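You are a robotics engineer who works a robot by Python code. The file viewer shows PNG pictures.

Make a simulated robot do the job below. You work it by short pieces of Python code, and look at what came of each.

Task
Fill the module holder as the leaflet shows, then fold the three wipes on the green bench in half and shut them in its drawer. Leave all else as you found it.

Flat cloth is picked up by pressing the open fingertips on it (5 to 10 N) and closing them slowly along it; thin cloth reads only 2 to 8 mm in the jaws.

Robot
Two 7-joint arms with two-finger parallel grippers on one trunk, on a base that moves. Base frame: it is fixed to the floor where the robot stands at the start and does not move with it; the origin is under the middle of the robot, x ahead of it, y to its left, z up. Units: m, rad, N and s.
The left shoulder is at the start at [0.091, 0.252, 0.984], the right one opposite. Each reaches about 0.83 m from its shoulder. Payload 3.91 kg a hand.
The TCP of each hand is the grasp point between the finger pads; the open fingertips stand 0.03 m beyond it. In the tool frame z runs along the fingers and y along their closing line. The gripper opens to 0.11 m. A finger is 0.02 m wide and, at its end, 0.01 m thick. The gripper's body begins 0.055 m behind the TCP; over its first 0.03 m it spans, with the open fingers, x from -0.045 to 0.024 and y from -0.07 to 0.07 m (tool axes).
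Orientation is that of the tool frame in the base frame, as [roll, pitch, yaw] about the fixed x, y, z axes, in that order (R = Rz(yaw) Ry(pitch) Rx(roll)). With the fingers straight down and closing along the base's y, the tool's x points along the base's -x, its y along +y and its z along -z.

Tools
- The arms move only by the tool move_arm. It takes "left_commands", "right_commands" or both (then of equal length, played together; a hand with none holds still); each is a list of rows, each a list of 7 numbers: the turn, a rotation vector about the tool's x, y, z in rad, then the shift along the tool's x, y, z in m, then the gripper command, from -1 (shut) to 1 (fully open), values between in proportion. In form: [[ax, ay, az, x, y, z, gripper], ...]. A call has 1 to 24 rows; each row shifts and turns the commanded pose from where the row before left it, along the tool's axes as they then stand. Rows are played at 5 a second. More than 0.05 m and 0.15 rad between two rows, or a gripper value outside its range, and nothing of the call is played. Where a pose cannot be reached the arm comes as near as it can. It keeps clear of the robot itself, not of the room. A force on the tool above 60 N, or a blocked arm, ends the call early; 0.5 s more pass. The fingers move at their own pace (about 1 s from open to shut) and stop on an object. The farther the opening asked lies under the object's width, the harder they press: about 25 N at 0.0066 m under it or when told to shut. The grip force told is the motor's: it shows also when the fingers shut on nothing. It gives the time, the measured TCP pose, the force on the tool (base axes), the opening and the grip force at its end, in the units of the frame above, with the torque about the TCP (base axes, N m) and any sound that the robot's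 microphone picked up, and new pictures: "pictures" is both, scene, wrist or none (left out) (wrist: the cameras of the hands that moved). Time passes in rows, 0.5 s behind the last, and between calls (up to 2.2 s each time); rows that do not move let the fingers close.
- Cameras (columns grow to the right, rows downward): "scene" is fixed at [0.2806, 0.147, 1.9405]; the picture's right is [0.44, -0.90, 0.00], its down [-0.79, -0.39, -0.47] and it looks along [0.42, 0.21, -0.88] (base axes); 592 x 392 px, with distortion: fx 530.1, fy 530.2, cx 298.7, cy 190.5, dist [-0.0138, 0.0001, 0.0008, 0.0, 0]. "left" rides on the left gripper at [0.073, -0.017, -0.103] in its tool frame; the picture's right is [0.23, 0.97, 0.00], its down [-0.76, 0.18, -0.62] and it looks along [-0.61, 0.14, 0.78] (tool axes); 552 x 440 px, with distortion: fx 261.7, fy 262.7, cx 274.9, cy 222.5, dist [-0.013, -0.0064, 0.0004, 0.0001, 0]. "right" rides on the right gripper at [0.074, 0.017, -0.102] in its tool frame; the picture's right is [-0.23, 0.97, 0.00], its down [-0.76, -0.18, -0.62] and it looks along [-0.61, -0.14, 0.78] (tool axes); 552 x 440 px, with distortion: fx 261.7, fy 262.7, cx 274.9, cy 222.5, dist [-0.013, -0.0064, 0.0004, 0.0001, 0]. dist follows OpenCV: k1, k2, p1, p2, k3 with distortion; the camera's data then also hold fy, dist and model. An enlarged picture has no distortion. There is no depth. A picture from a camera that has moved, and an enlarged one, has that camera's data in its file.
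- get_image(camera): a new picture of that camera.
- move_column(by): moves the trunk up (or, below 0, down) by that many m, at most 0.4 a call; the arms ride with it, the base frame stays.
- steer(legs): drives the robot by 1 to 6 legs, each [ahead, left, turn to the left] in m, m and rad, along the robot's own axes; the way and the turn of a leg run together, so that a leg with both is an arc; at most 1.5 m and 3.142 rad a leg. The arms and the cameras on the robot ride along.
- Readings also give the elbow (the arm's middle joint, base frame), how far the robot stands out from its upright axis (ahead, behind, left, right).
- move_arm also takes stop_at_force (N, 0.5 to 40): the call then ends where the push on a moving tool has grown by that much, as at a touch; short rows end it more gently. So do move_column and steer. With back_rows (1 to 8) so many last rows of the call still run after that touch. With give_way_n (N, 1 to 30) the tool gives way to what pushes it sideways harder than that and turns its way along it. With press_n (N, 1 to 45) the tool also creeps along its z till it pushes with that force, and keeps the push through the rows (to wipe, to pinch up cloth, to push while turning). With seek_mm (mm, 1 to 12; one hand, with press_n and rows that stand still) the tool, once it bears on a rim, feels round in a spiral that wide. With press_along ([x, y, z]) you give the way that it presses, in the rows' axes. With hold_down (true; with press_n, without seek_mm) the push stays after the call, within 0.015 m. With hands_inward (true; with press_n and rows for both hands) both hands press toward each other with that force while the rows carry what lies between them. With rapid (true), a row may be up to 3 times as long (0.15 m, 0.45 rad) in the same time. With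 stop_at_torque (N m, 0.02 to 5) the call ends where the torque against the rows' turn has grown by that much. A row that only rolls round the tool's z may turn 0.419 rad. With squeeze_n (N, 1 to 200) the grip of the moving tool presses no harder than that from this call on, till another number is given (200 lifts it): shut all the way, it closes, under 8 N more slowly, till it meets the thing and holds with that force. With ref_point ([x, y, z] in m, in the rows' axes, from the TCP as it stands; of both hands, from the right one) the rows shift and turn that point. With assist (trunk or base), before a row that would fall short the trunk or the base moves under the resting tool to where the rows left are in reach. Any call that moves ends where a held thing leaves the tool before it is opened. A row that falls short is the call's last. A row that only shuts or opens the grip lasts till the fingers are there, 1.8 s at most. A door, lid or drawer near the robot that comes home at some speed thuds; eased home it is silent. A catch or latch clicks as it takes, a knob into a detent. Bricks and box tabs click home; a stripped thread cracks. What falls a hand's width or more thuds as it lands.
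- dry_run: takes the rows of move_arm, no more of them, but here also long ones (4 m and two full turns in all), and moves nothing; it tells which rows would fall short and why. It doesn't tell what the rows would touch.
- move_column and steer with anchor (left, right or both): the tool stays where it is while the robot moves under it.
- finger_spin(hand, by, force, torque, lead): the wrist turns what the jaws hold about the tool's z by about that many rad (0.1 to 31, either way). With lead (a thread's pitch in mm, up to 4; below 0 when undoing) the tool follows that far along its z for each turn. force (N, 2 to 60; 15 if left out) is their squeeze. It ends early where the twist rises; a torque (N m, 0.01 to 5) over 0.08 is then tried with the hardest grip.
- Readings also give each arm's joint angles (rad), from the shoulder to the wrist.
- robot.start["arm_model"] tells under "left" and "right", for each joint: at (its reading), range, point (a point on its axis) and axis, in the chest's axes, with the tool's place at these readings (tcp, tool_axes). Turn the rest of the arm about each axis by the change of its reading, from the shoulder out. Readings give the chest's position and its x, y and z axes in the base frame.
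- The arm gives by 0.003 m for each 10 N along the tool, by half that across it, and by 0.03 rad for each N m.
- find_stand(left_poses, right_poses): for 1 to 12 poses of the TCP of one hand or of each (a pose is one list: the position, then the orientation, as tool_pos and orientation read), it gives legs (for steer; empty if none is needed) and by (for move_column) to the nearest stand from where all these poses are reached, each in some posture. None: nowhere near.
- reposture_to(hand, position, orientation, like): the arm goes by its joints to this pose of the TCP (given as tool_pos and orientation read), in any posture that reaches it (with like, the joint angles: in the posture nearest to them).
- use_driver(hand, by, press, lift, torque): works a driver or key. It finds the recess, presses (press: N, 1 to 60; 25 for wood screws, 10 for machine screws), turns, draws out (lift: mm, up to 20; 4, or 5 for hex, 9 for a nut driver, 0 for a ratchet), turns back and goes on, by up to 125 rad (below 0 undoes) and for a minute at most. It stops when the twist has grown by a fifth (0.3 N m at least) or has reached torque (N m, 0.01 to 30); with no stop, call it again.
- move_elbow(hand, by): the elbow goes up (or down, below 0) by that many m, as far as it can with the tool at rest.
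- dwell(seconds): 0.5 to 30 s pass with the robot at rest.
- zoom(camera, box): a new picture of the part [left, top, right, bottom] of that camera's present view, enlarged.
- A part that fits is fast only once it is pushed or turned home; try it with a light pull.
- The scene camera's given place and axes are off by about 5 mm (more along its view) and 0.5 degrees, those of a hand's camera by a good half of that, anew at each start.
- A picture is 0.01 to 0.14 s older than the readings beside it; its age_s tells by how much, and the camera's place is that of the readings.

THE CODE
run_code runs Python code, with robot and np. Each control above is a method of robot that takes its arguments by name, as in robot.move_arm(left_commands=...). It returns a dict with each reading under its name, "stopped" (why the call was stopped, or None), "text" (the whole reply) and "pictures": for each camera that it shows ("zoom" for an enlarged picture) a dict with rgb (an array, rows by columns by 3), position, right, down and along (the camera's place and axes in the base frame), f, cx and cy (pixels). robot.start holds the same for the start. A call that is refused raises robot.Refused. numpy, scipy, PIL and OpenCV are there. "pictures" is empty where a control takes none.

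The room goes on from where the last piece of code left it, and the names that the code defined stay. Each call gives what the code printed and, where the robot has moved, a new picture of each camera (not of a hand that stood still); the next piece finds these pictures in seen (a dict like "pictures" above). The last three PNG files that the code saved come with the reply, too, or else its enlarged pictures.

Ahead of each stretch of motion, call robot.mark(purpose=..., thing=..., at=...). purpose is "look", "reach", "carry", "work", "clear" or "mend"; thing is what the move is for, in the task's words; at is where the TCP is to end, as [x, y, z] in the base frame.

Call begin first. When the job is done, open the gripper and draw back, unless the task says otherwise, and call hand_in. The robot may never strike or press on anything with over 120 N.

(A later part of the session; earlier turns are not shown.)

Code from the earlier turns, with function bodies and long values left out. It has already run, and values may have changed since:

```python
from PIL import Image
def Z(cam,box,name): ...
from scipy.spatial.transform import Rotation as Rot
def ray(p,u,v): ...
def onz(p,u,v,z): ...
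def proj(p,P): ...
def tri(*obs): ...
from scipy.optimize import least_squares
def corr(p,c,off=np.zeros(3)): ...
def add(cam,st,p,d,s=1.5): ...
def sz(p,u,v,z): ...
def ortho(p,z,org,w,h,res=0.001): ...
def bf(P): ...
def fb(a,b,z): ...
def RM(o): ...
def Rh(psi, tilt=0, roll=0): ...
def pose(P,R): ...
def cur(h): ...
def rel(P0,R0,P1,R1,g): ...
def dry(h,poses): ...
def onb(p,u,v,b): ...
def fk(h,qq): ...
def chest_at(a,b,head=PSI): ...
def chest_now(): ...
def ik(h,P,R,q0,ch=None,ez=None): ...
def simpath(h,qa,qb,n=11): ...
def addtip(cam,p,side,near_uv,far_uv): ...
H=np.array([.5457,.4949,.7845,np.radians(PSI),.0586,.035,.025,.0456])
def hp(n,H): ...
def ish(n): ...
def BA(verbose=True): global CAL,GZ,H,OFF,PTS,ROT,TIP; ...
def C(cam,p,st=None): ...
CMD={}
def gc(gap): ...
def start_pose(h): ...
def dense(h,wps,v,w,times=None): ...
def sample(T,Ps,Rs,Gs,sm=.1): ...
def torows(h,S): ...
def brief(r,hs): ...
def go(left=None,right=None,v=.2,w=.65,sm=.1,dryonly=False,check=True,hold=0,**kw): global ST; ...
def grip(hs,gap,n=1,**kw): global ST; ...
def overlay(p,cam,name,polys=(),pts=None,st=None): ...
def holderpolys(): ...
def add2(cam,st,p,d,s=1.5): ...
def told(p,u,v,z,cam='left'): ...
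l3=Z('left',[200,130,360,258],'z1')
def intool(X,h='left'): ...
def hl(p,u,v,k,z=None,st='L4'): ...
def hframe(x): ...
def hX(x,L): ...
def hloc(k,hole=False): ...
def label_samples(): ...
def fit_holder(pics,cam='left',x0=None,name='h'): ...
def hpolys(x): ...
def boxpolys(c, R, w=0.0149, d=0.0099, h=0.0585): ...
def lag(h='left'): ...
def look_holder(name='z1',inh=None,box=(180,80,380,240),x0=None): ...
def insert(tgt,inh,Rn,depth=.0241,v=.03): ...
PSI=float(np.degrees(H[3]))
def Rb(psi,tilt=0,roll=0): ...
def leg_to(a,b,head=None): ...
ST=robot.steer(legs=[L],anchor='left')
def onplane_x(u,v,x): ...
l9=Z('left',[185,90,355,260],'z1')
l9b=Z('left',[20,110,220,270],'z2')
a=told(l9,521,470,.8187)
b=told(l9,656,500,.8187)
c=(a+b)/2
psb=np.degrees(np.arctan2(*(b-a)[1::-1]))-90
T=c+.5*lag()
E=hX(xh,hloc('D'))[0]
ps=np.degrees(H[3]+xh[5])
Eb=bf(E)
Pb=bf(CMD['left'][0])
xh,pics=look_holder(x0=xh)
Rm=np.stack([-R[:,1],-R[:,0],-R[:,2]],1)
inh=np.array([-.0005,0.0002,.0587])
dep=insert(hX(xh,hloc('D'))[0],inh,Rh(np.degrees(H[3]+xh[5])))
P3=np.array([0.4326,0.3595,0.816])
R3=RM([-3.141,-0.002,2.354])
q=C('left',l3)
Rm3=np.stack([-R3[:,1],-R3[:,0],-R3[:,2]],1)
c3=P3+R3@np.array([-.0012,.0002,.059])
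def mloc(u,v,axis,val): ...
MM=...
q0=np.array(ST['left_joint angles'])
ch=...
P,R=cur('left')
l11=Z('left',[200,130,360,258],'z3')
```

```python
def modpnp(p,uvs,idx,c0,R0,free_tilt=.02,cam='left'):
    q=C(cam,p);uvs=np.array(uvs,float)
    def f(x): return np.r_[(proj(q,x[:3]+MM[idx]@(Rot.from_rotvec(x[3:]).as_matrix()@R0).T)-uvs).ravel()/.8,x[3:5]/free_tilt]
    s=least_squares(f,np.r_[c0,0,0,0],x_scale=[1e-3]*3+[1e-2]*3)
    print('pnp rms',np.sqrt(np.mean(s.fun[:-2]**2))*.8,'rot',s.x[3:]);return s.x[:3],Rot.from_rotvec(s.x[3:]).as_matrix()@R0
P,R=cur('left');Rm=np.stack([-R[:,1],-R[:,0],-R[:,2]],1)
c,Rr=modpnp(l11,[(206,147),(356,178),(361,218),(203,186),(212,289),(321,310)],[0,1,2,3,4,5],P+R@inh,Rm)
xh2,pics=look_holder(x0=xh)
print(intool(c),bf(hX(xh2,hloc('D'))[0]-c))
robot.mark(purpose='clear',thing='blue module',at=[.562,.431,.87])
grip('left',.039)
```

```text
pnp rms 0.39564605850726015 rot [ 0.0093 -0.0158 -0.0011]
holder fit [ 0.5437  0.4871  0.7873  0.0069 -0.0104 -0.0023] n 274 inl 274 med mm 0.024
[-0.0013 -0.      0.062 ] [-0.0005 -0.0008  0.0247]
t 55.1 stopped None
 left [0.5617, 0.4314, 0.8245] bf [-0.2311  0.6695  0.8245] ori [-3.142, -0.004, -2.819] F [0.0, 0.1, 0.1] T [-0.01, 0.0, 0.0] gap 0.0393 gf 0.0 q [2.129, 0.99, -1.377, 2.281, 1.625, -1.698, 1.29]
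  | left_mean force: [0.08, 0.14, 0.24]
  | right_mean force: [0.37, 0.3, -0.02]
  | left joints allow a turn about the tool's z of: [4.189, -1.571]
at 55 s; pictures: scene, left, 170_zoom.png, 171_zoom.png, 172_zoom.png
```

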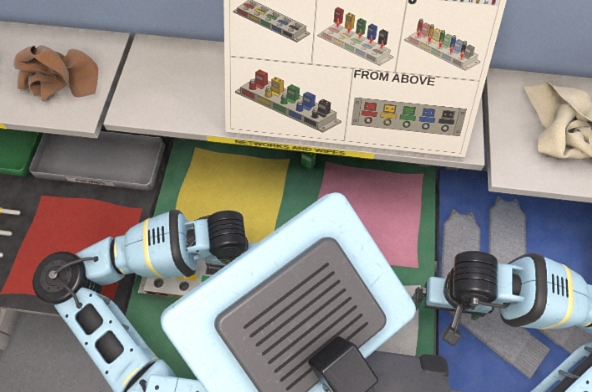

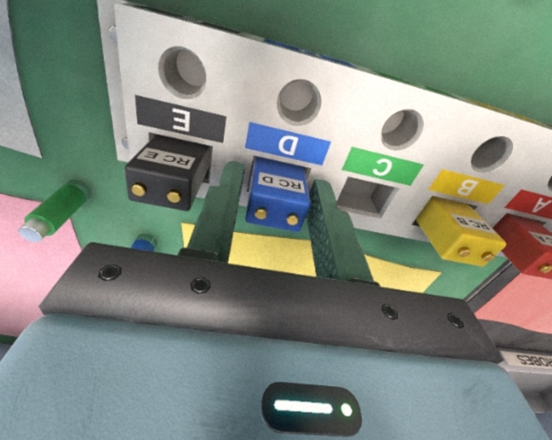

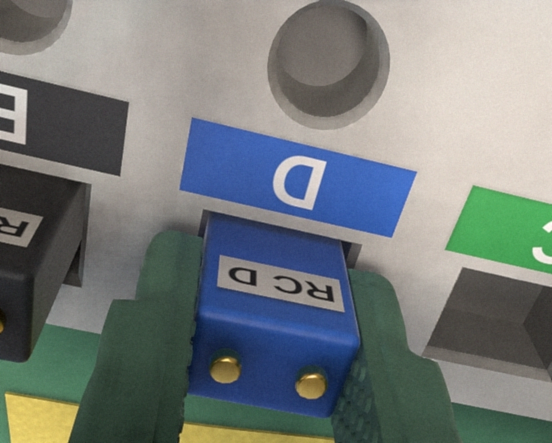

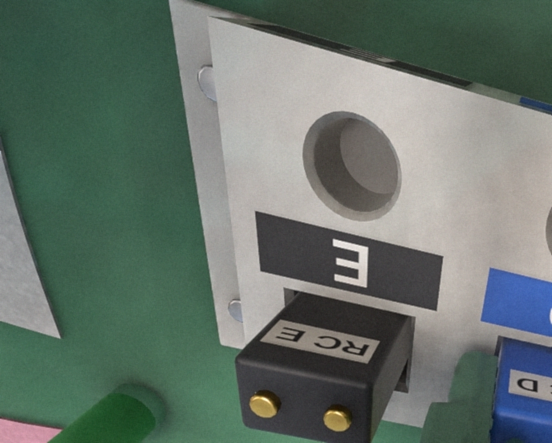

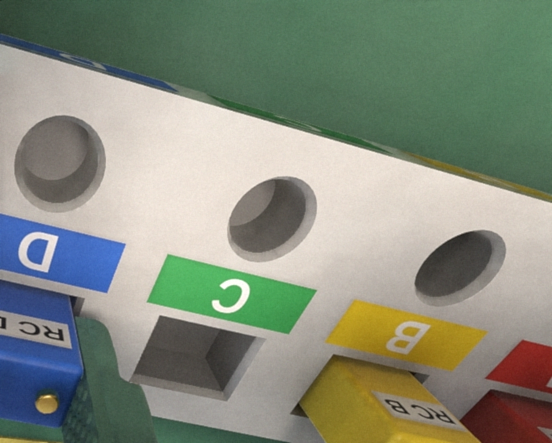

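```python
cg=fb(-.112,.9848,.804);Rg=Rb(-18.5,30)
Pg=cg-.015*Rg[:,2];Ppre=Pg-.045*Rg[:,2];print(bf(Pg),bf(Ppre))
CMD.pop('left',None);P,R=cur('left');Pb=bf(P)
robot.mark(purpose='reach',thing='green module',at=[float(x) for x in Pg])
go(left=[(fb(Pb[0],Pb[1],.868),R,.039,.12),(fb(-.2,.77,.864),Rb(-6,10),.044),(fb(-.15,.89,.86),Rb(-16,26),.048),(Ppre,Rg,.048,.12)],v=.19)
l12=Z('left',[195,100,355,228],'z1')
overlay(l12,'left','z1',boxpolys(fb(-.112,.9848,.757),Rot.from_euler('z',PSI-18.5-90,degrees=True).as_matrix()))
print(ST['left_elbow'])
```

```text
[-0.1144  0.9777  0.817 ] [-0.1215  0.9564  0.856 ]
t 58.1 stopped None
 left [0.8682, 0.4183, 0.852] bf [-0.1215  0.956   0.852 ] ori [3.14, 0.521, 3.141] F [0.3, -0.4, -0.1] T [0.04, 0.03, 0.01] gap 0.0472 gf 0.0 q [2.154, 0.466, -1.391, 1.408, 1.196, -1.29, 0.627]
  | left joints allow a turn about the tool's z of: [3.665, -3.142]
[0.506, 0.5668, 0.975]
at 58 s; pictures: scene, left, z1.png
```

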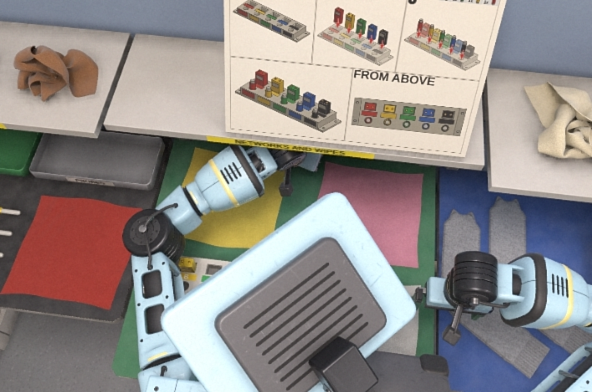

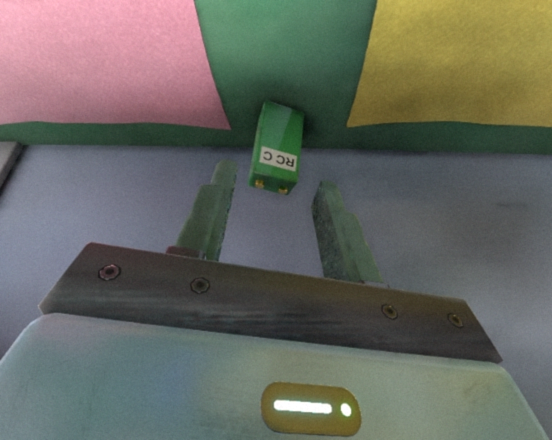

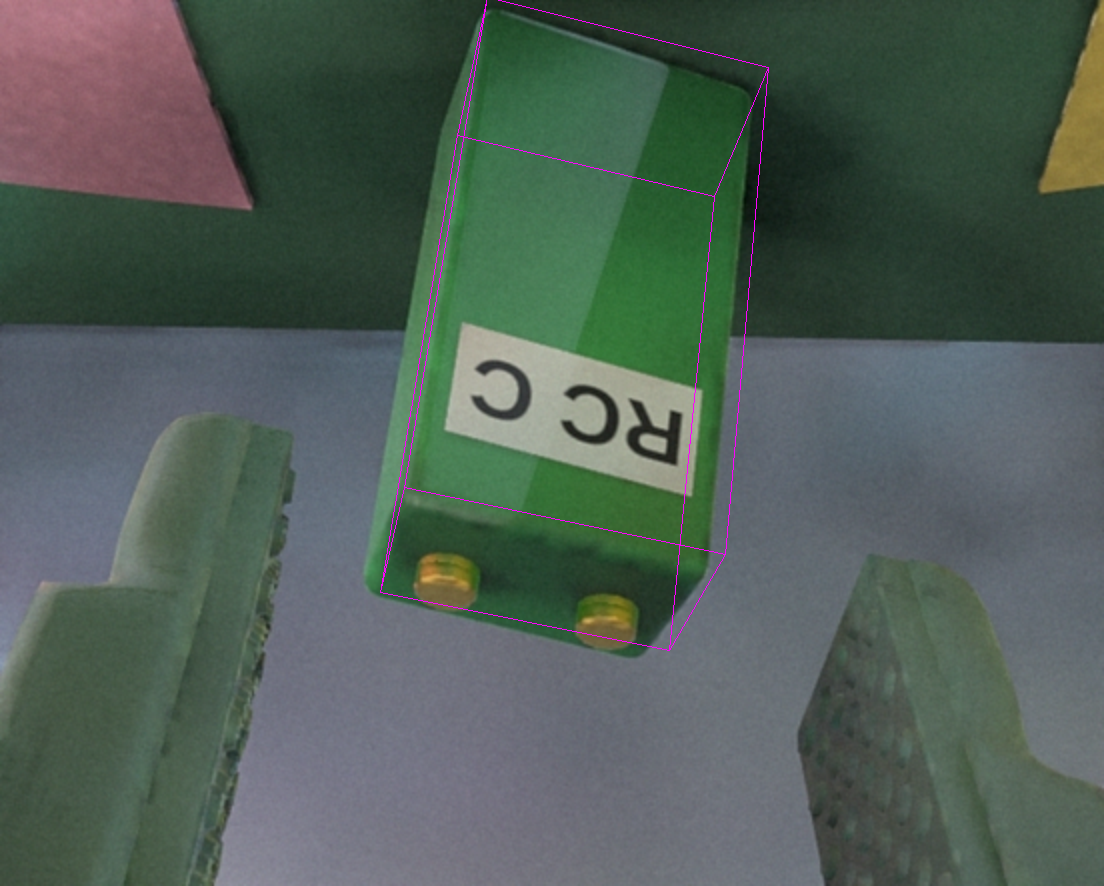

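```python
CMD.pop('left',None)
h2=lambda L:[((u-.5)/2,(v-.5)/2) for u,v in L]
c,Rr=modpnp(l12,h2([(462,322),(702,391),(692,496),(445,428),(446,590),(606,631),(490,9),(748,91)]),list(range(8)),fb(-.112,.9848,.757),Rot.from_euler('z',PSI-18.5-90,degrees=True).as_matrix(),.005)
psg=np.degrees(np.arctan2(Rr[1,1],Rr[0,1]));print(bf(c),psg)
Rg=Rh(psg,30);cg=c+[0,0,.047];Pg=cg-.015*Rg[:,2];print(bf(Pg))
go(left=[(Pg,Rg,.046)],v=.07)
```

```text
pnp rms 1.1149031233436808 rot [-0.0003  0.0057 -0.096 ]
[-0.1098  0.9877  0.7564] -5.51874948170528
[-0.1129  0.9808  0.8164]
t 59.5 stopped None
 left [0.8942, 0.4179, 0.8169] bf [-0.1129  0.9806  0.8169] ori [3.14, 0.532, 3.04] F [0.3, -0.3, 0.1] T [0.04, 0.04, 0.01] gap 0.0472 gf 0.0 q [2.093, 0.41, -1.388, 1.265, 1.206, -1.183, 0.443]
  | left joints allow a turn about the tool's z of: [3.491, -3.316]
at 60 s; pictures: scene, left
```

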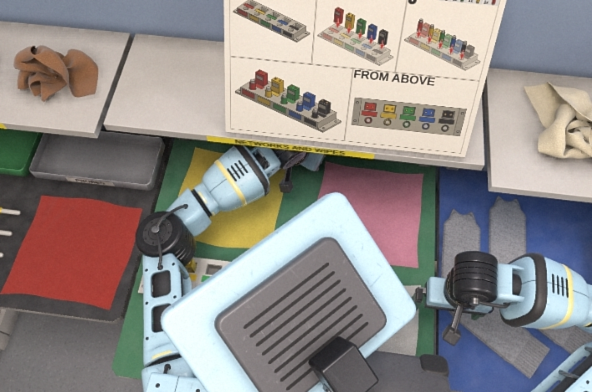

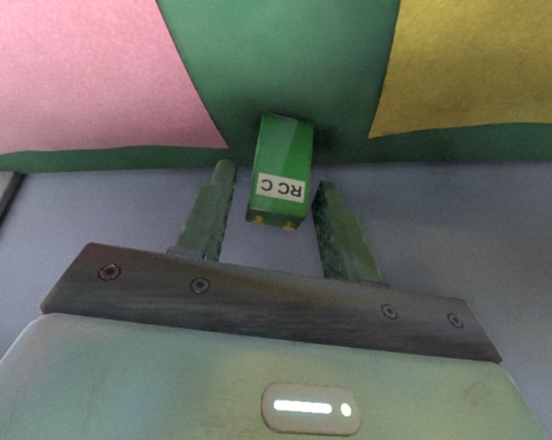

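```python
grip('left',0.0)
P,R=CMD['left'];Pg_meas,Rg_meas=cur('left')
robot.mark(purpose='carry',thing='green module',at=[float(x) for x in hX(xh,hloc('C'))[0]+[0,0,.035]])
go(left=[(P+fb(-.004,-.008,.03),R)],v=.1)
L=leg_to(-.03,.12);print(L)
ST=robot.steer(legs=[L]);CMD.clear();brief(ST,['left','right']);print(ST['robot x, y, heading'])
l13=Z('left',[195,100,365,236],'z1')
Image.fromarray(l13['rgb']).resize((1104,886),Image.BICUBIC).save('z1.png')
```

```text
t 60.3 stopped None
 left [0.8942, 0.4178, 0.8171] bf [-0.1128  0.9805  0.8171] ori [3.142, 0.532, 3.039] F [0.0, -0.1, 0.2] T [0.01, 0.0, -0.01] gap 0.0293 gf 25.1 q [2.091, 0.41, -1.386, 1.265, 1.206, -1.183, 0.443]
  | left_mean force: [0.05, -0.19, 0.17]
  | right_mean force: [0.59, 0.68, -0.16]
  | left joints allow a turn about the tool's z of: [3.491, -3.316]
t 61.6 stopped None
 left [0.8859, 0.419, 0.8469] bf [-0.1166  0.973   0.8469] ori [3.14, 0.532, 3.041] F [-0.1, -0.1, -0.2] T [0.01, 0.01, -0.01] gap 0.0293 gf 25.1 q [2.129, 0.433, -1.36, 1.309, 1.227, -1.241, 0.454]
  | left joints allow a turn about the tool's z of: [3.491, -2.618]
[-0.14223940885600803, 0.03190645383204583, -0.002425891517865708]
t 63.2 stopped None
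 left [0.7415, 0.4021, 0.8476] bf [-0.1463  0.8307  0.8476] ori [3.14, 0.532, 3.037] F [0.1, -0.1, -0.2] T [0.01, 0.03, -0.01] gap 0.0293 gf 24.9 q [2.129, 0.433, -1.36, 1.311, 1.227, -1.243, 0.454]
 right [0.5067, -0.0078, 0.9053] bf [0.168  0.4781 0.9053] ori [3.142, 0.001, -2.821] F [-0.1, 0.6, -0.1] T [-0.08, 0.0, -0.01] gap 0.11 gf 0.0 q [2.292, 0.901, -1.239, 2.379, -1.241, 1.801, -1.613]
[0.1044, 0.0697, 0.321]
at 63 s; pictures: scene, right, left, z1.png
```

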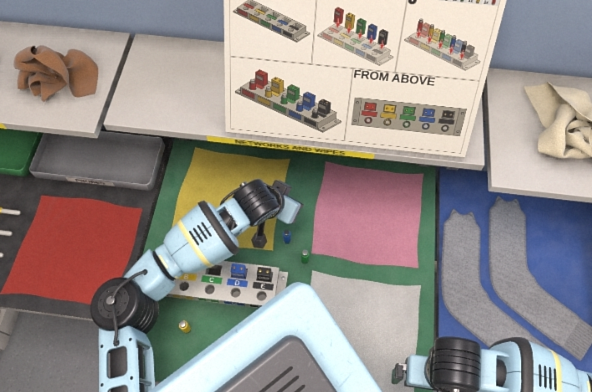

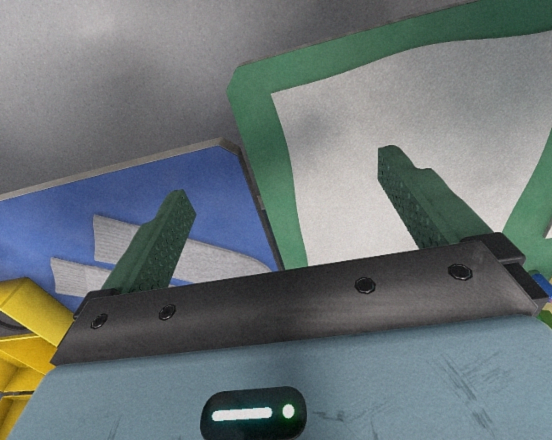

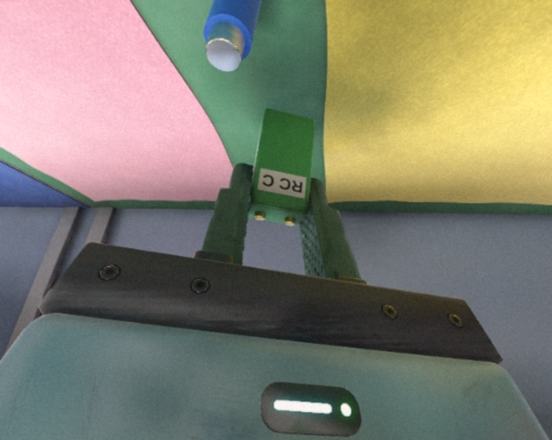

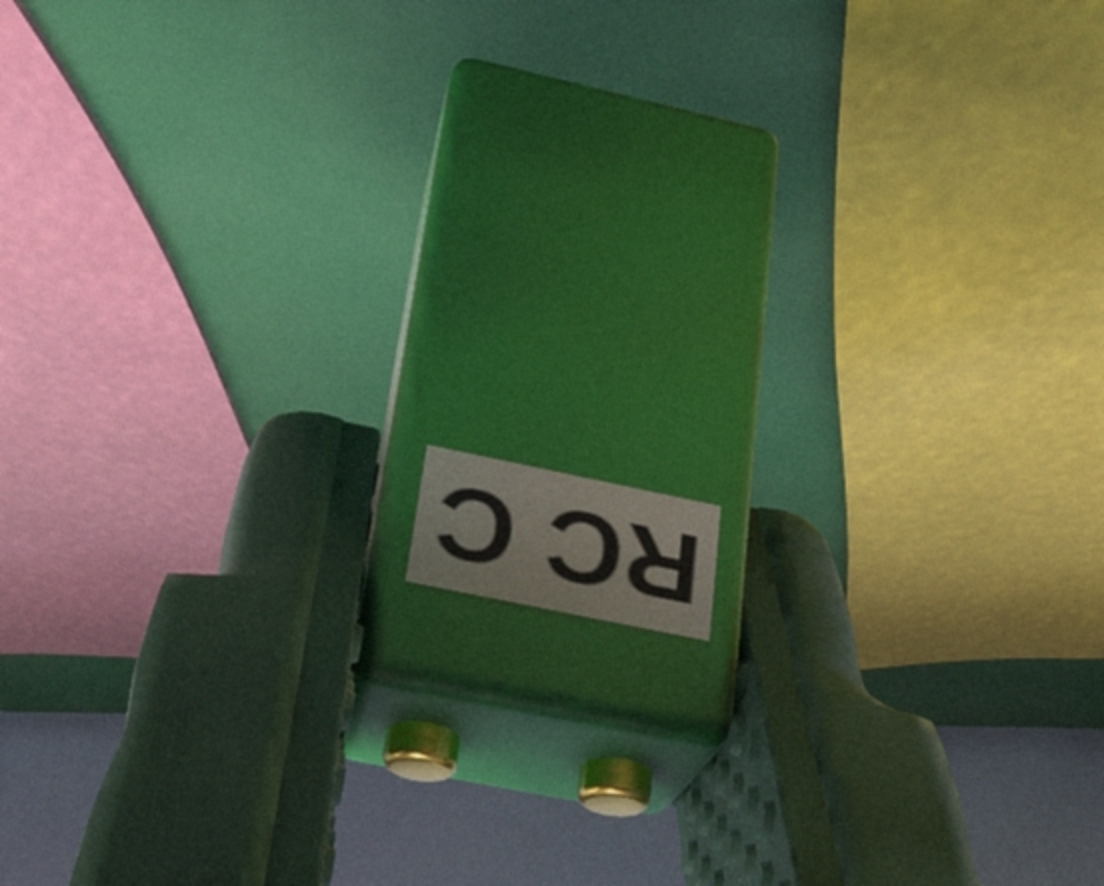

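```python
P,R=cur('left');psn=np.degrees(np.arctan2(-R[1,0],-R[0,0]))
R0=Rot.from_euler('z',psn-90,degrees=True).as_matrix()
c,Rr=modpnp(l13,h2([(427,445),(721,506),(710,641),(406,581),(420,767),(614,802),(460,57),(774,130)]),list(range(8)),P+.015*R[:,2]-[0,0,.047],R0,.01)
inh=intool(c);Rin=R.T@Rr;print(inh,'expected',R.T@(.015*R[:,2]-[0,0,.0468]),'\n',Rot.from_matrix(R0.T@Rr).as_rotvec())
ps=np.degrees(H[3]+xh[5]);Rn=Rh(ps,30.4)
E=hX(xh,hloc('C'))[0];T=E+[0,0,.008]-Rn@inh;Tb=bf(T);print(Tb)
go(left=[(fb(-.2,.82,.86),Rb(-15,30.4)),(fb(Tb[0],.735,.868),Rn),(fb(Tb[0],Tb[1]+.008,.868),Rn),(T,Rn,None,.06)],v=.17)
xh,pics=look_holder(x0=xh,box=(170,30,410,222))
P,R=cur('left')
overlay(pics[0],'left','z1',hpolys(xh)+boxpolys(P+R@inh,R@Rin))
print(bf(hX(xh,hloc('C'))[0]-P-R@inh), Rot.from_matrix(hframe(xh)[1].T@R@Rin).as_rotvec())
```

```text
pnp rms 1.0851824799440888 rot [-0.0014  0.029   0.0008]
[ 0.0265 -0.0005  0.057 ] expected [ 0.0237 -0.0001  0.0553] 
 [-0.0287 -0.0044  0.0008]
[-0.2906  0.6641  0.8577]
t 65.6 stopped None
 left [0.5372, 0.4863, 0.8576] bf [-0.2909  0.6637  0.8576] ori [-3.138, 0.534, -2.821] F [0.4, -0.4, -0.5] T [0.05, 0.05, 0.03] gap 0.0293 gf 25.2 q [2.11, 1.018, -1.337, 2.14, 1.133, -1.478, 1.1]
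  | left joints allow a turn about the tool's z of: [4.189, -1.92]
holder fit [ 0.545   0.4851  0.7869  0.0029 -0.0055 -0.0036] n 308 inl 308 med mm 0.017
[ 0.0029  0.0008 -0.0082] [-0.0329 -0.0099 -0.0001]
at 66 s; pictures: scene, left, z1.png
```

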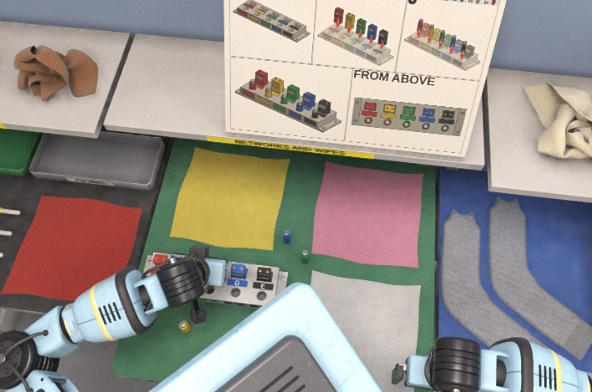

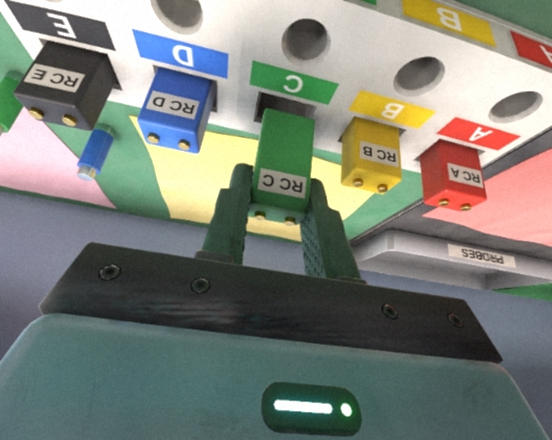

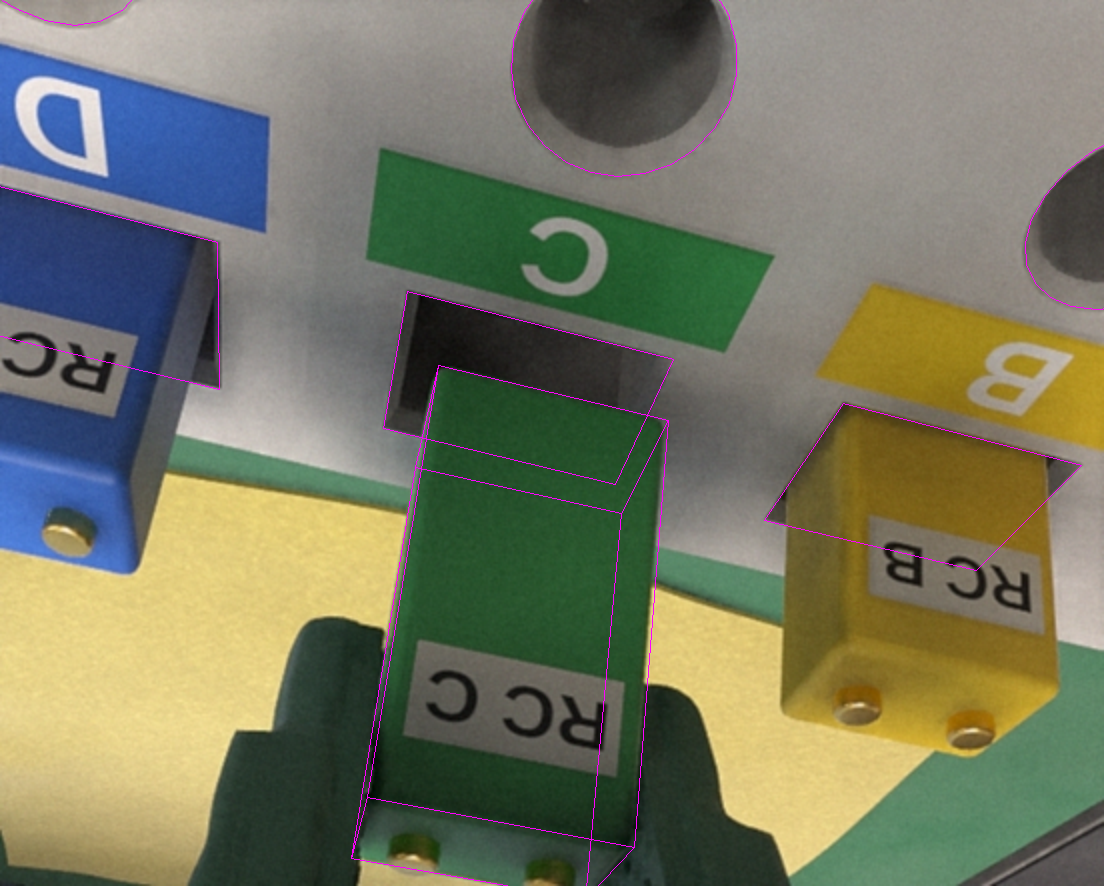

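```python
l14=Z('left',[110,40,260,160],'z2');l15=Z('left',[195,100,365,236],'z1');l16=Z('left',[310,95,450,207],'z3')
for p,n in((l14,'z2'),(l15,'z1'),(l16,'z3')): Image.fromarray(p['rgb']).resize((1104,886),Image.BICUBIC).save(n+'.png')
```

```text
at 66 s; pictures: z2.png, z1.png, z3.png
```

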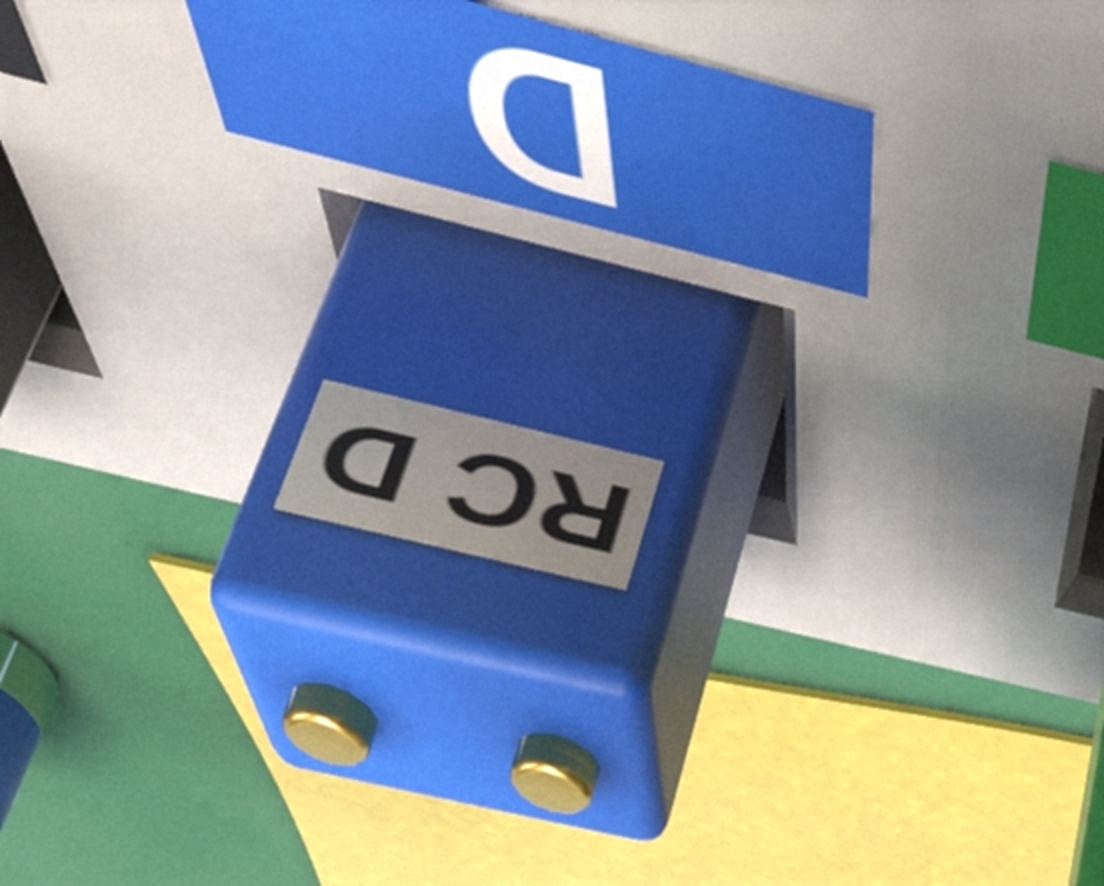

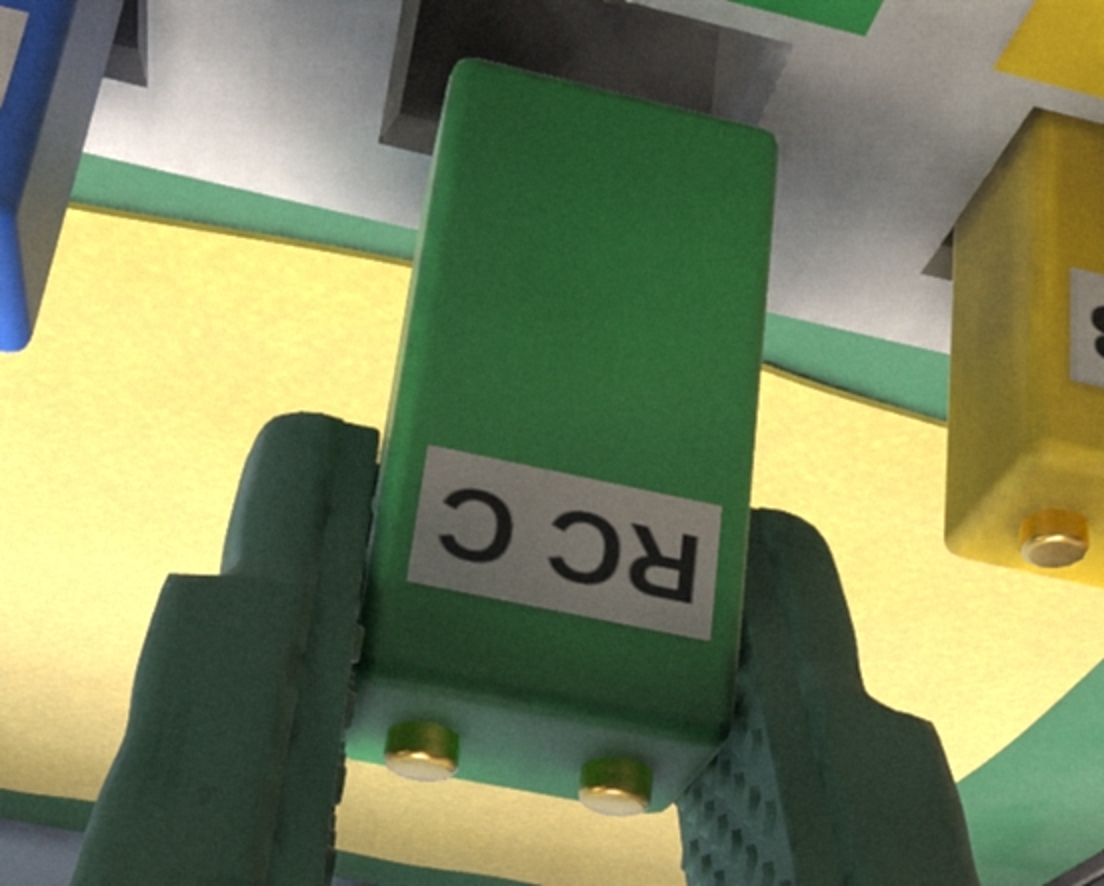

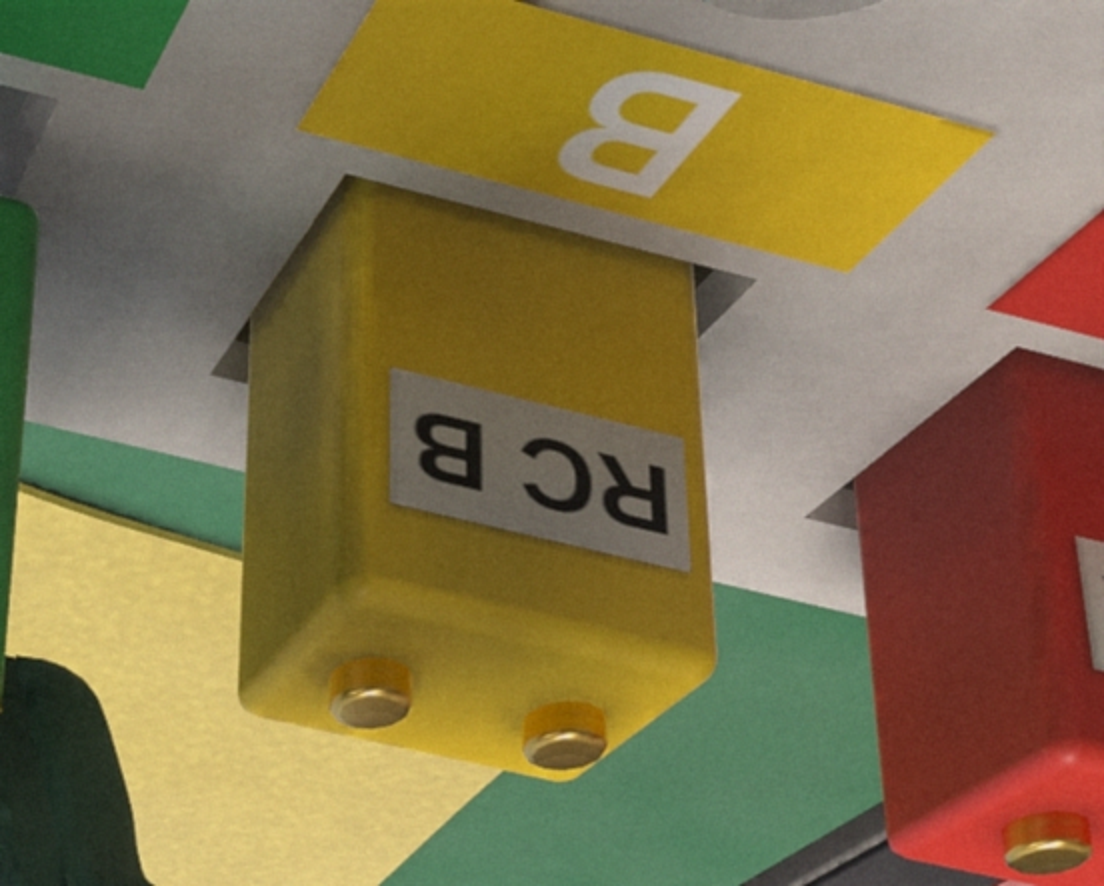

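```python
hc,hR=hframe(xh);P,R=cur('left')
V=[(l3,[(203,160),(356,191),(361,234),(200,202),(210,308),(319,328),(202,58),(346,90)],c3,Rm3,[.0005,.0005,.0008],.004),
(l12,h2([(462,322),(702,391),(692,496),(445,428),(446,594),(606,634),(490,9),(748,91)]),fb(-.1098,.9877,.7564),Rot.from_euler('z',psg-90,degrees=True).as_matrix(),[.01,.01,.0015],.004),
(l15,h2([(428,445),(722,506),(711,640),(407,581),(421,767),(615,802),(460,57),(774,130)]),P+R@inh,R@Rin,[.01,.01,.01],.05),
(l14,h2([(323,379),(664,461),(627,591),(274,511),(328,740),(553,789)]),hX(xh,hloc('D')+[0,0,-.0241])[0],hR,[.0005,.0005,.0003],.003),
(l16,h2([(390,368),(684,437),(691,572),(391,502),(371,709),(565,751)]),hX(xh,hloc('B')+[0,0,-.0241])[0],hR,[.0005,.0005,.0003],.003)]
def mm(m):
    lw,z1,z2,yf,tw,tz,bw=m
    return np.array([[lw,-yf,z1],[-lw,-yf,z1],[-lw,-yf,z2],[lw,-yf,z2],[tw,0,tz],[-tw,0,tz],[bw,-.0094,0.0002],[-bw,-.0094,0.0002]])
m0=np.array([.0122,.038,.050,.010,.008,.0617,.014])
def f(x):
    M=mm(x[:7]);r=[]
    for i,(p,uv,c0,R0,sc,sr) in enumerate(V):
        y=x[7+6*i:13+6*i]
        r+=list((proj(C('left',p),c0+y[:3]+M[:len(uv)]@(Rot.from_rotvec(y[3:]).as_matrix()@R0).T)-np.array(uv)).ravel()/np.repeat([.5]*6+[1.2]*2,2)[:2*len(uv)])
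        r+=list(y[:3]/sc)+list(y[3:5]/sr)
    return np.r_[r,(x[:7]-m0)/.001]
s=least_squares(f,np.r_[m0,np.zeros(30)],x_scale='jac');print(s.cost,s.x[:7]);print(s.x[7:].reshape(-1,6))
y=s.x[7+12:13+12];c=V[2][2]+y[:3];Rr=Rot.from_rotvec(y[3:]).as_matrix()@V[2][3]
print(intool(c),Rot.from_matrix(hR.T@Rr).as_rotvec(),bf(hX(xh,hloc('C'))[0]-c))
J=s.jac;cov=np.linalg.inv(J.T@J);print(np.sqrt(np.diag(cov))[19:25])
```

```text
26.430256665901346 [0.0121 0.0396 0.0516 0.0104 0.008  0.0623 0.0142]
[[-0.0001  0.0004 -0.0005  0.0031  0.0017  0.0028]
 [-0.0013  0.0001  0.0003  0.0001 -0.0021  0.0038]
 [-0.     -0.0003 -0.0003  0.005  -0.0167 -0.0011]
 [-0.0001 -0.0009  0.     -0.0027  0.0024  0.0084]
 [-0.     -0.0006 -0.0001  0.0002  0.0008  0.0036]]
[ 0.0267 -0.0008  0.0571] [-0.0154 -0.0104 -0.0013] [ 0.0026  0.0009 -0.0079]
[0.0003 0.0002 0.0002 0.0038 0.0058 0.0066]
at 66 s; pictures: none, as the robot has not moved
```

```python
MM=mm(s.x[:7]);inh=intool(c)
Rn=Rot.from_rotvec(hR@np.array([.011,.004,0])).as_matrix()@CMD['left'][1]
def insert(tgt,inh,Rn,depth=.0241,v=.03,over=.0012):
    P,R=cur('left');Pc,Rc=CMD['left'];Rt=Rn@Rc.T@R;T=Pc+(tgt-P-Rt@inh)
    go(left=[([T[0],T[1],T[2]+.003],Rn),([T[0],T[1],T[2]-depth-over],Rn)],v=v,sm=.04,stop_at_force=10)
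    P,R=cur('left');e=tgt-P-R@inh;print('left over (a,b,depth)',bf(e));return e[2]
dep=insert(hX(xh,hloc('C'))[0],inh,Rn)
l17=Z('left',[195,100,365,236],'z1')
```

```text
t 67.5 stopped None
 left [0.5383, 0.4831, 0.826] bf [-0.2875  0.6637  0.826 ] ori [3.138, 0.546, -2.826] F [0.6, 0.3, 3.7] T [0.02, 0.01, 0.03] gap 0.0293 gf 25.1 q [2.042, 1.014, -1.367, 2.152, 1.04, -1.435, 1.131]
  | left joints allow a turn about the tool's z of: [4.189, -1.92]
left over (a,b,depth) [-0.0004  0.0001  0.0236]
at 68 s; pictures: scene, left, z1.png
```

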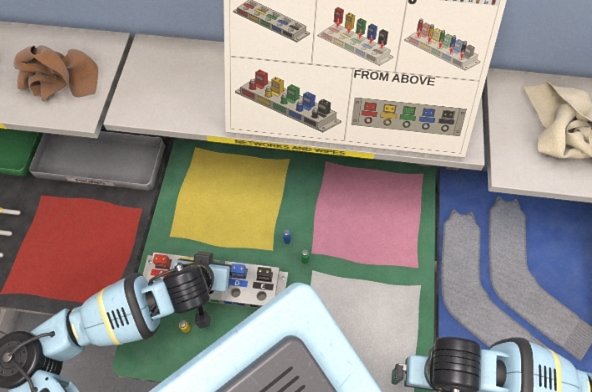

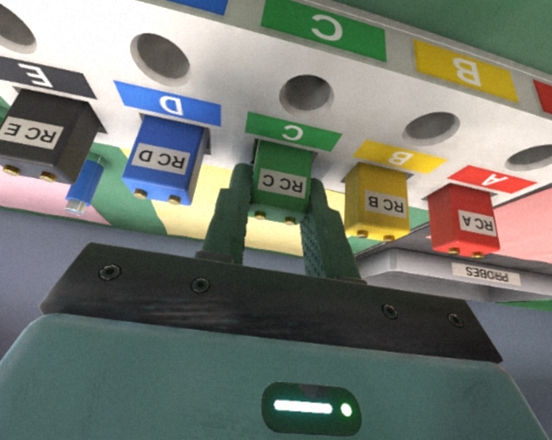

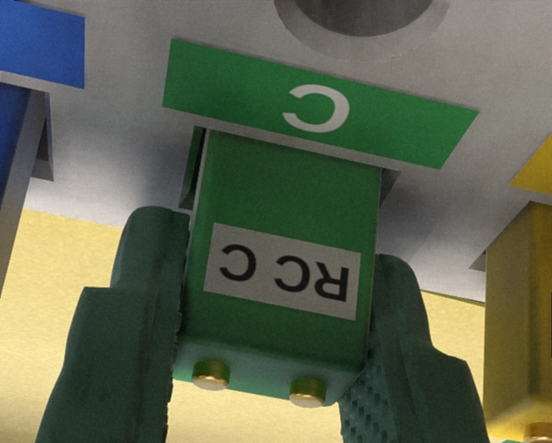

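```python
robot.mark(purpose='clear',thing='green module',at=[.53,.48,.87])
grip('left',.039)
P,R=CMD['left'];Pb=bf(P)
c=PTS['bc']+[0,.0005,0];cb=bf(c)
robot.mark(purpose='reach',thing='blue cylinder',at=[c[0],c[1],.814])
go(left=[(fb(Pb[0],Pb[1],.875),R,.039,.12),(fb(-.2,.725,.873),Rb(0,10),.04),(fb(cb[0]-.005,cb[1]-.005,.864),Rb(0),.04),(fb(cb[0],cb[1],.85),Rb(0),.04,.07)],v=.19)
def cylpolys(c,up=np.array([0,0,1.])):
    u=np.cross(up,[1,0,0]);u/=np.linalg.norm(u);w=np.cross(up,u)
    return [np.array([c+up*z+r*(np.cos(t)*u+np.sin(t)*w) for t in np.linspace(0,2*np.pi,33)]) for z,r in((0,.0092),(.0435,.0092),(.052,.0062))]
l18=Z('left',[205,105,345,217],'z1')
overlay(l18,'left','z1',cylpolys(np.r_[c[:2],.757]))
```

```text
t 68.5 stopped None
 left [0.5382, 0.483, 0.8259] bf [-0.2875  0.6636  0.8259] ori [3.138, 0.546, -2.826] F [0.5, -0.5, -0.4] T [0.08, 0.02, 0.04] gap 0.0393 gf 0.2 q [2.042, 1.014, -1.365, 2.154, 1.04, -1.435, 1.131]
  | left_mean force: [0.46, -0.38, -0.15]
  | right_mean force: [-0.25, 0.71, -0.38]
  | left joints allow a turn about the tool's z of: [4.189, -1.92]
t 70.9 stopped None
 left [0.6898, 0.3742, 0.8499] bf [-0.1362  0.7728  0.8499] ori [-3.142, 0.0, -2.817] F [-0.1, -0.1, 0.0] T [0.02, -0.01, 0.01] gap 0.0393 gf 0.0 q [2.201, 0.23, -1.358, 1.035, 1.456, -1.749, 0.794]
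  | left joints allow a turn about the tool's z of: [3.665, -2.269]
at 71 s; pictures: scene, left, z1.png
```

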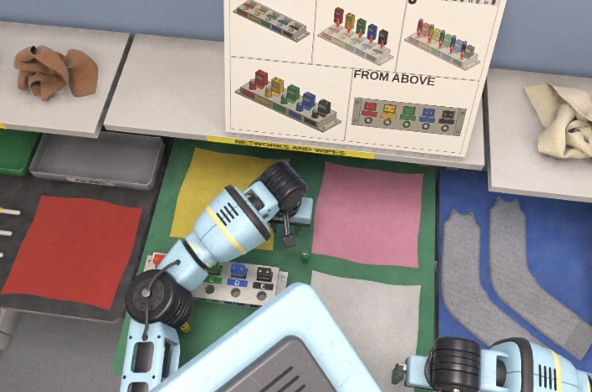

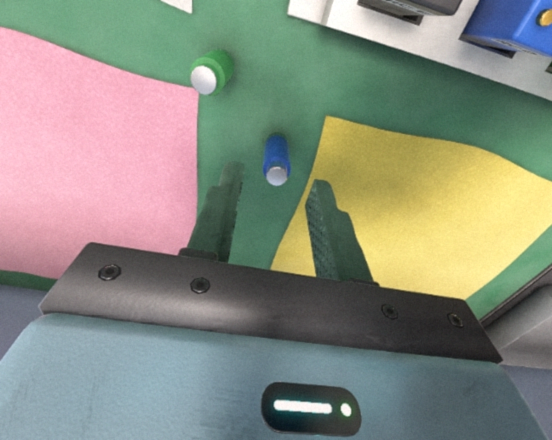

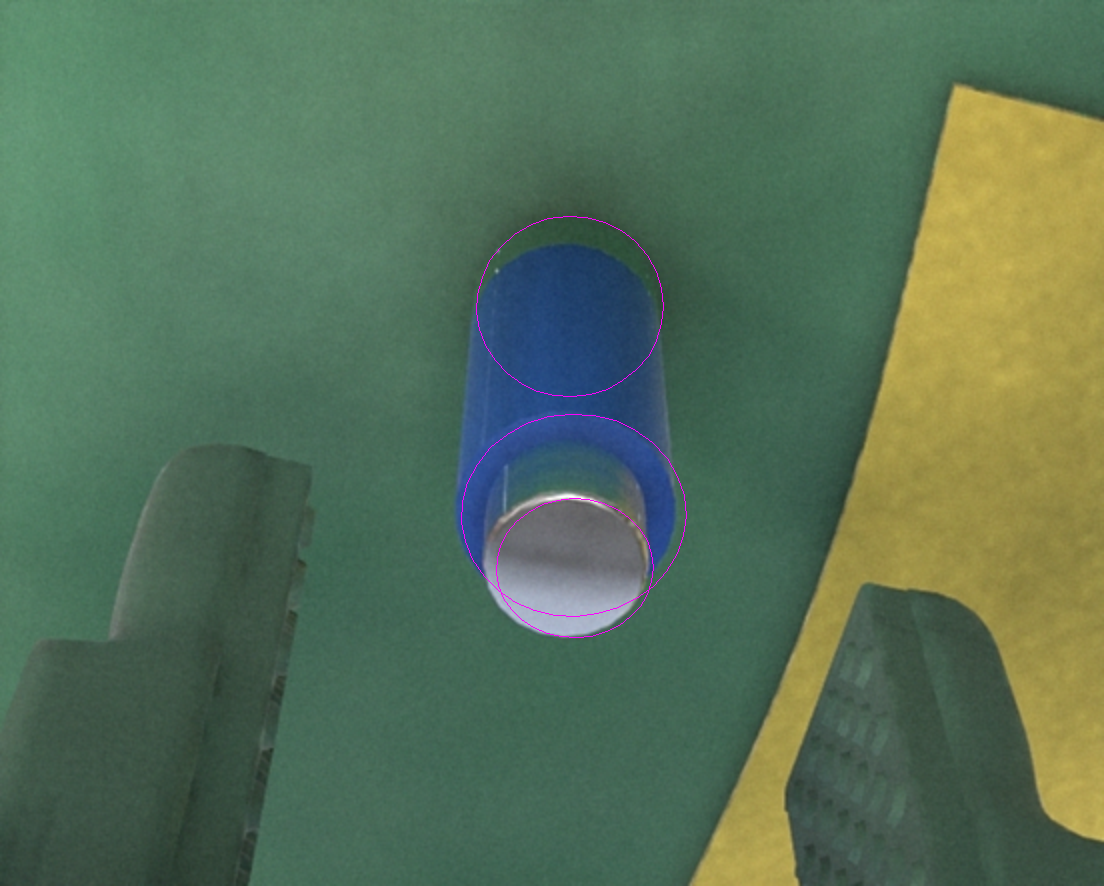

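```python
def cylpolys(c,up=np.array([0,0,1.])):
    u=np.cross(up,[1,0,0]);u/=np.linalg.norm(u);w=np.cross(up,u)
    return [np.array([c+up*z+r*(np.cos(t)*u+np.sin(t)*w) for t in np.linspace(0,2*np.pi,33)]) for z,r in((0,.009),(.0435,.009),(.052,.0065))]
l18b=robot.zoom(camera='left',box=[150,20,270,116])['pictures']['zoom']
c=told(l18,566,566,.809);print(bf(c));T=c+.5*lag()
go(left=[([T[0],T[1],.814],Rb(0),.04)],v=.08)
grip('left',0.0)
l19=Z('left',[215,135,345,239],'z3')
P,R=cur('left');inh=intool(np.r_[c[:2],.757]);inh[1]=0;print(inh)
overlay(l19,'left','z3',cylpolys(P+R@inh))
E=hX(xh,hloc('D',1))[0];Eb=bf(E);Pb=bf(CMD['left'][0])
robot.mark(purpose='carry',thing='blue cylinder',at=[E[0],E[1],.82])
go(left=[(fb(Pb[0],Pb[1]-.002,.85),Rb(0),None,.12),(fb(-.17,.735,.897),Rb(0)),(fb(Eb[0],Eb[1]+.008,.897),Rb(0)),(fb(Eb[0],Eb[1],.875),Rb(0)),(fb(Eb[0],Eb[1],.851),Rb(0),None,.08)],v=.17)
xh,pics=look_holder(x0=xh,box=(195,100,365,236))
P,R=cur('left')
overlay(pics[0],'left','z1',hpolys(xh)+cylpolys(P+R@inh,-R[:,2]))
print(bf(hX(xh,hloc('D',1))[0]-P-R@inh))
```

```text
[-0.1361  0.7727  0.809 ]
t 72.2 stopped None
 left [0.6893, 0.3745, 0.8138] bf [-0.1367  0.7725  0.8138] ori [-3.142, 0.002, -2.817] F [0.3, 0.2, -0.3] T [-0.04, 0.03, 0.0] gap 0.0393 gf 0.1 q [2.14, 0.239, -1.367, 1.056, 1.419, -1.7, 0.799]
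  | left joints allow a turn about the tool's z of: [3.665, -2.269]
t 73.0 stopped None
 left [0.6894, 0.3745, 0.8139] bf [-0.1366  0.7726  0.8139] ori [-3.142, 0.002, -2.817] F [0.2, 0.1, -0.1] T [-0.04, 0.0, 0.0] gap 0.0169 gf 24.3 q [2.14, 0.239, -1.367, 1.056, 1.419, -1.698, 0.799]
  | left_mean force: [0.24, -0.01, -0.04]
  | right_mean force: [0.36, 0.74, -0.33]
  | left joints allow a turn about the tool's z of: [3.665, -2.269]
[0.     0.     0.0569]
t 75.6 stopped None
 left [0.52, 0.4154, 0.8508] bf [-0.2291  0.6249  0.8508] ori [3.14, 0.0, -2.815] F [0.1, 0.3, -0.4] T [-0.04, 0.0, 0.0] gap 0.0169 gf 24.8 q [2.238, 0.761, -1.442, 1.89, 1.639, -1.707, 1.136]
  | left joints allow a turn about the tool's z of: [4.014, -1.92]
holder fit [ 0.5439  0.4861  0.7868  0.0055 -0.0016 -0.0022] n 202 inl 202 med mm 0.032
[-0.0014 -0.0004 -0.0075]
at 76 s; pictures: scene, left, z3.png, z1.png
```

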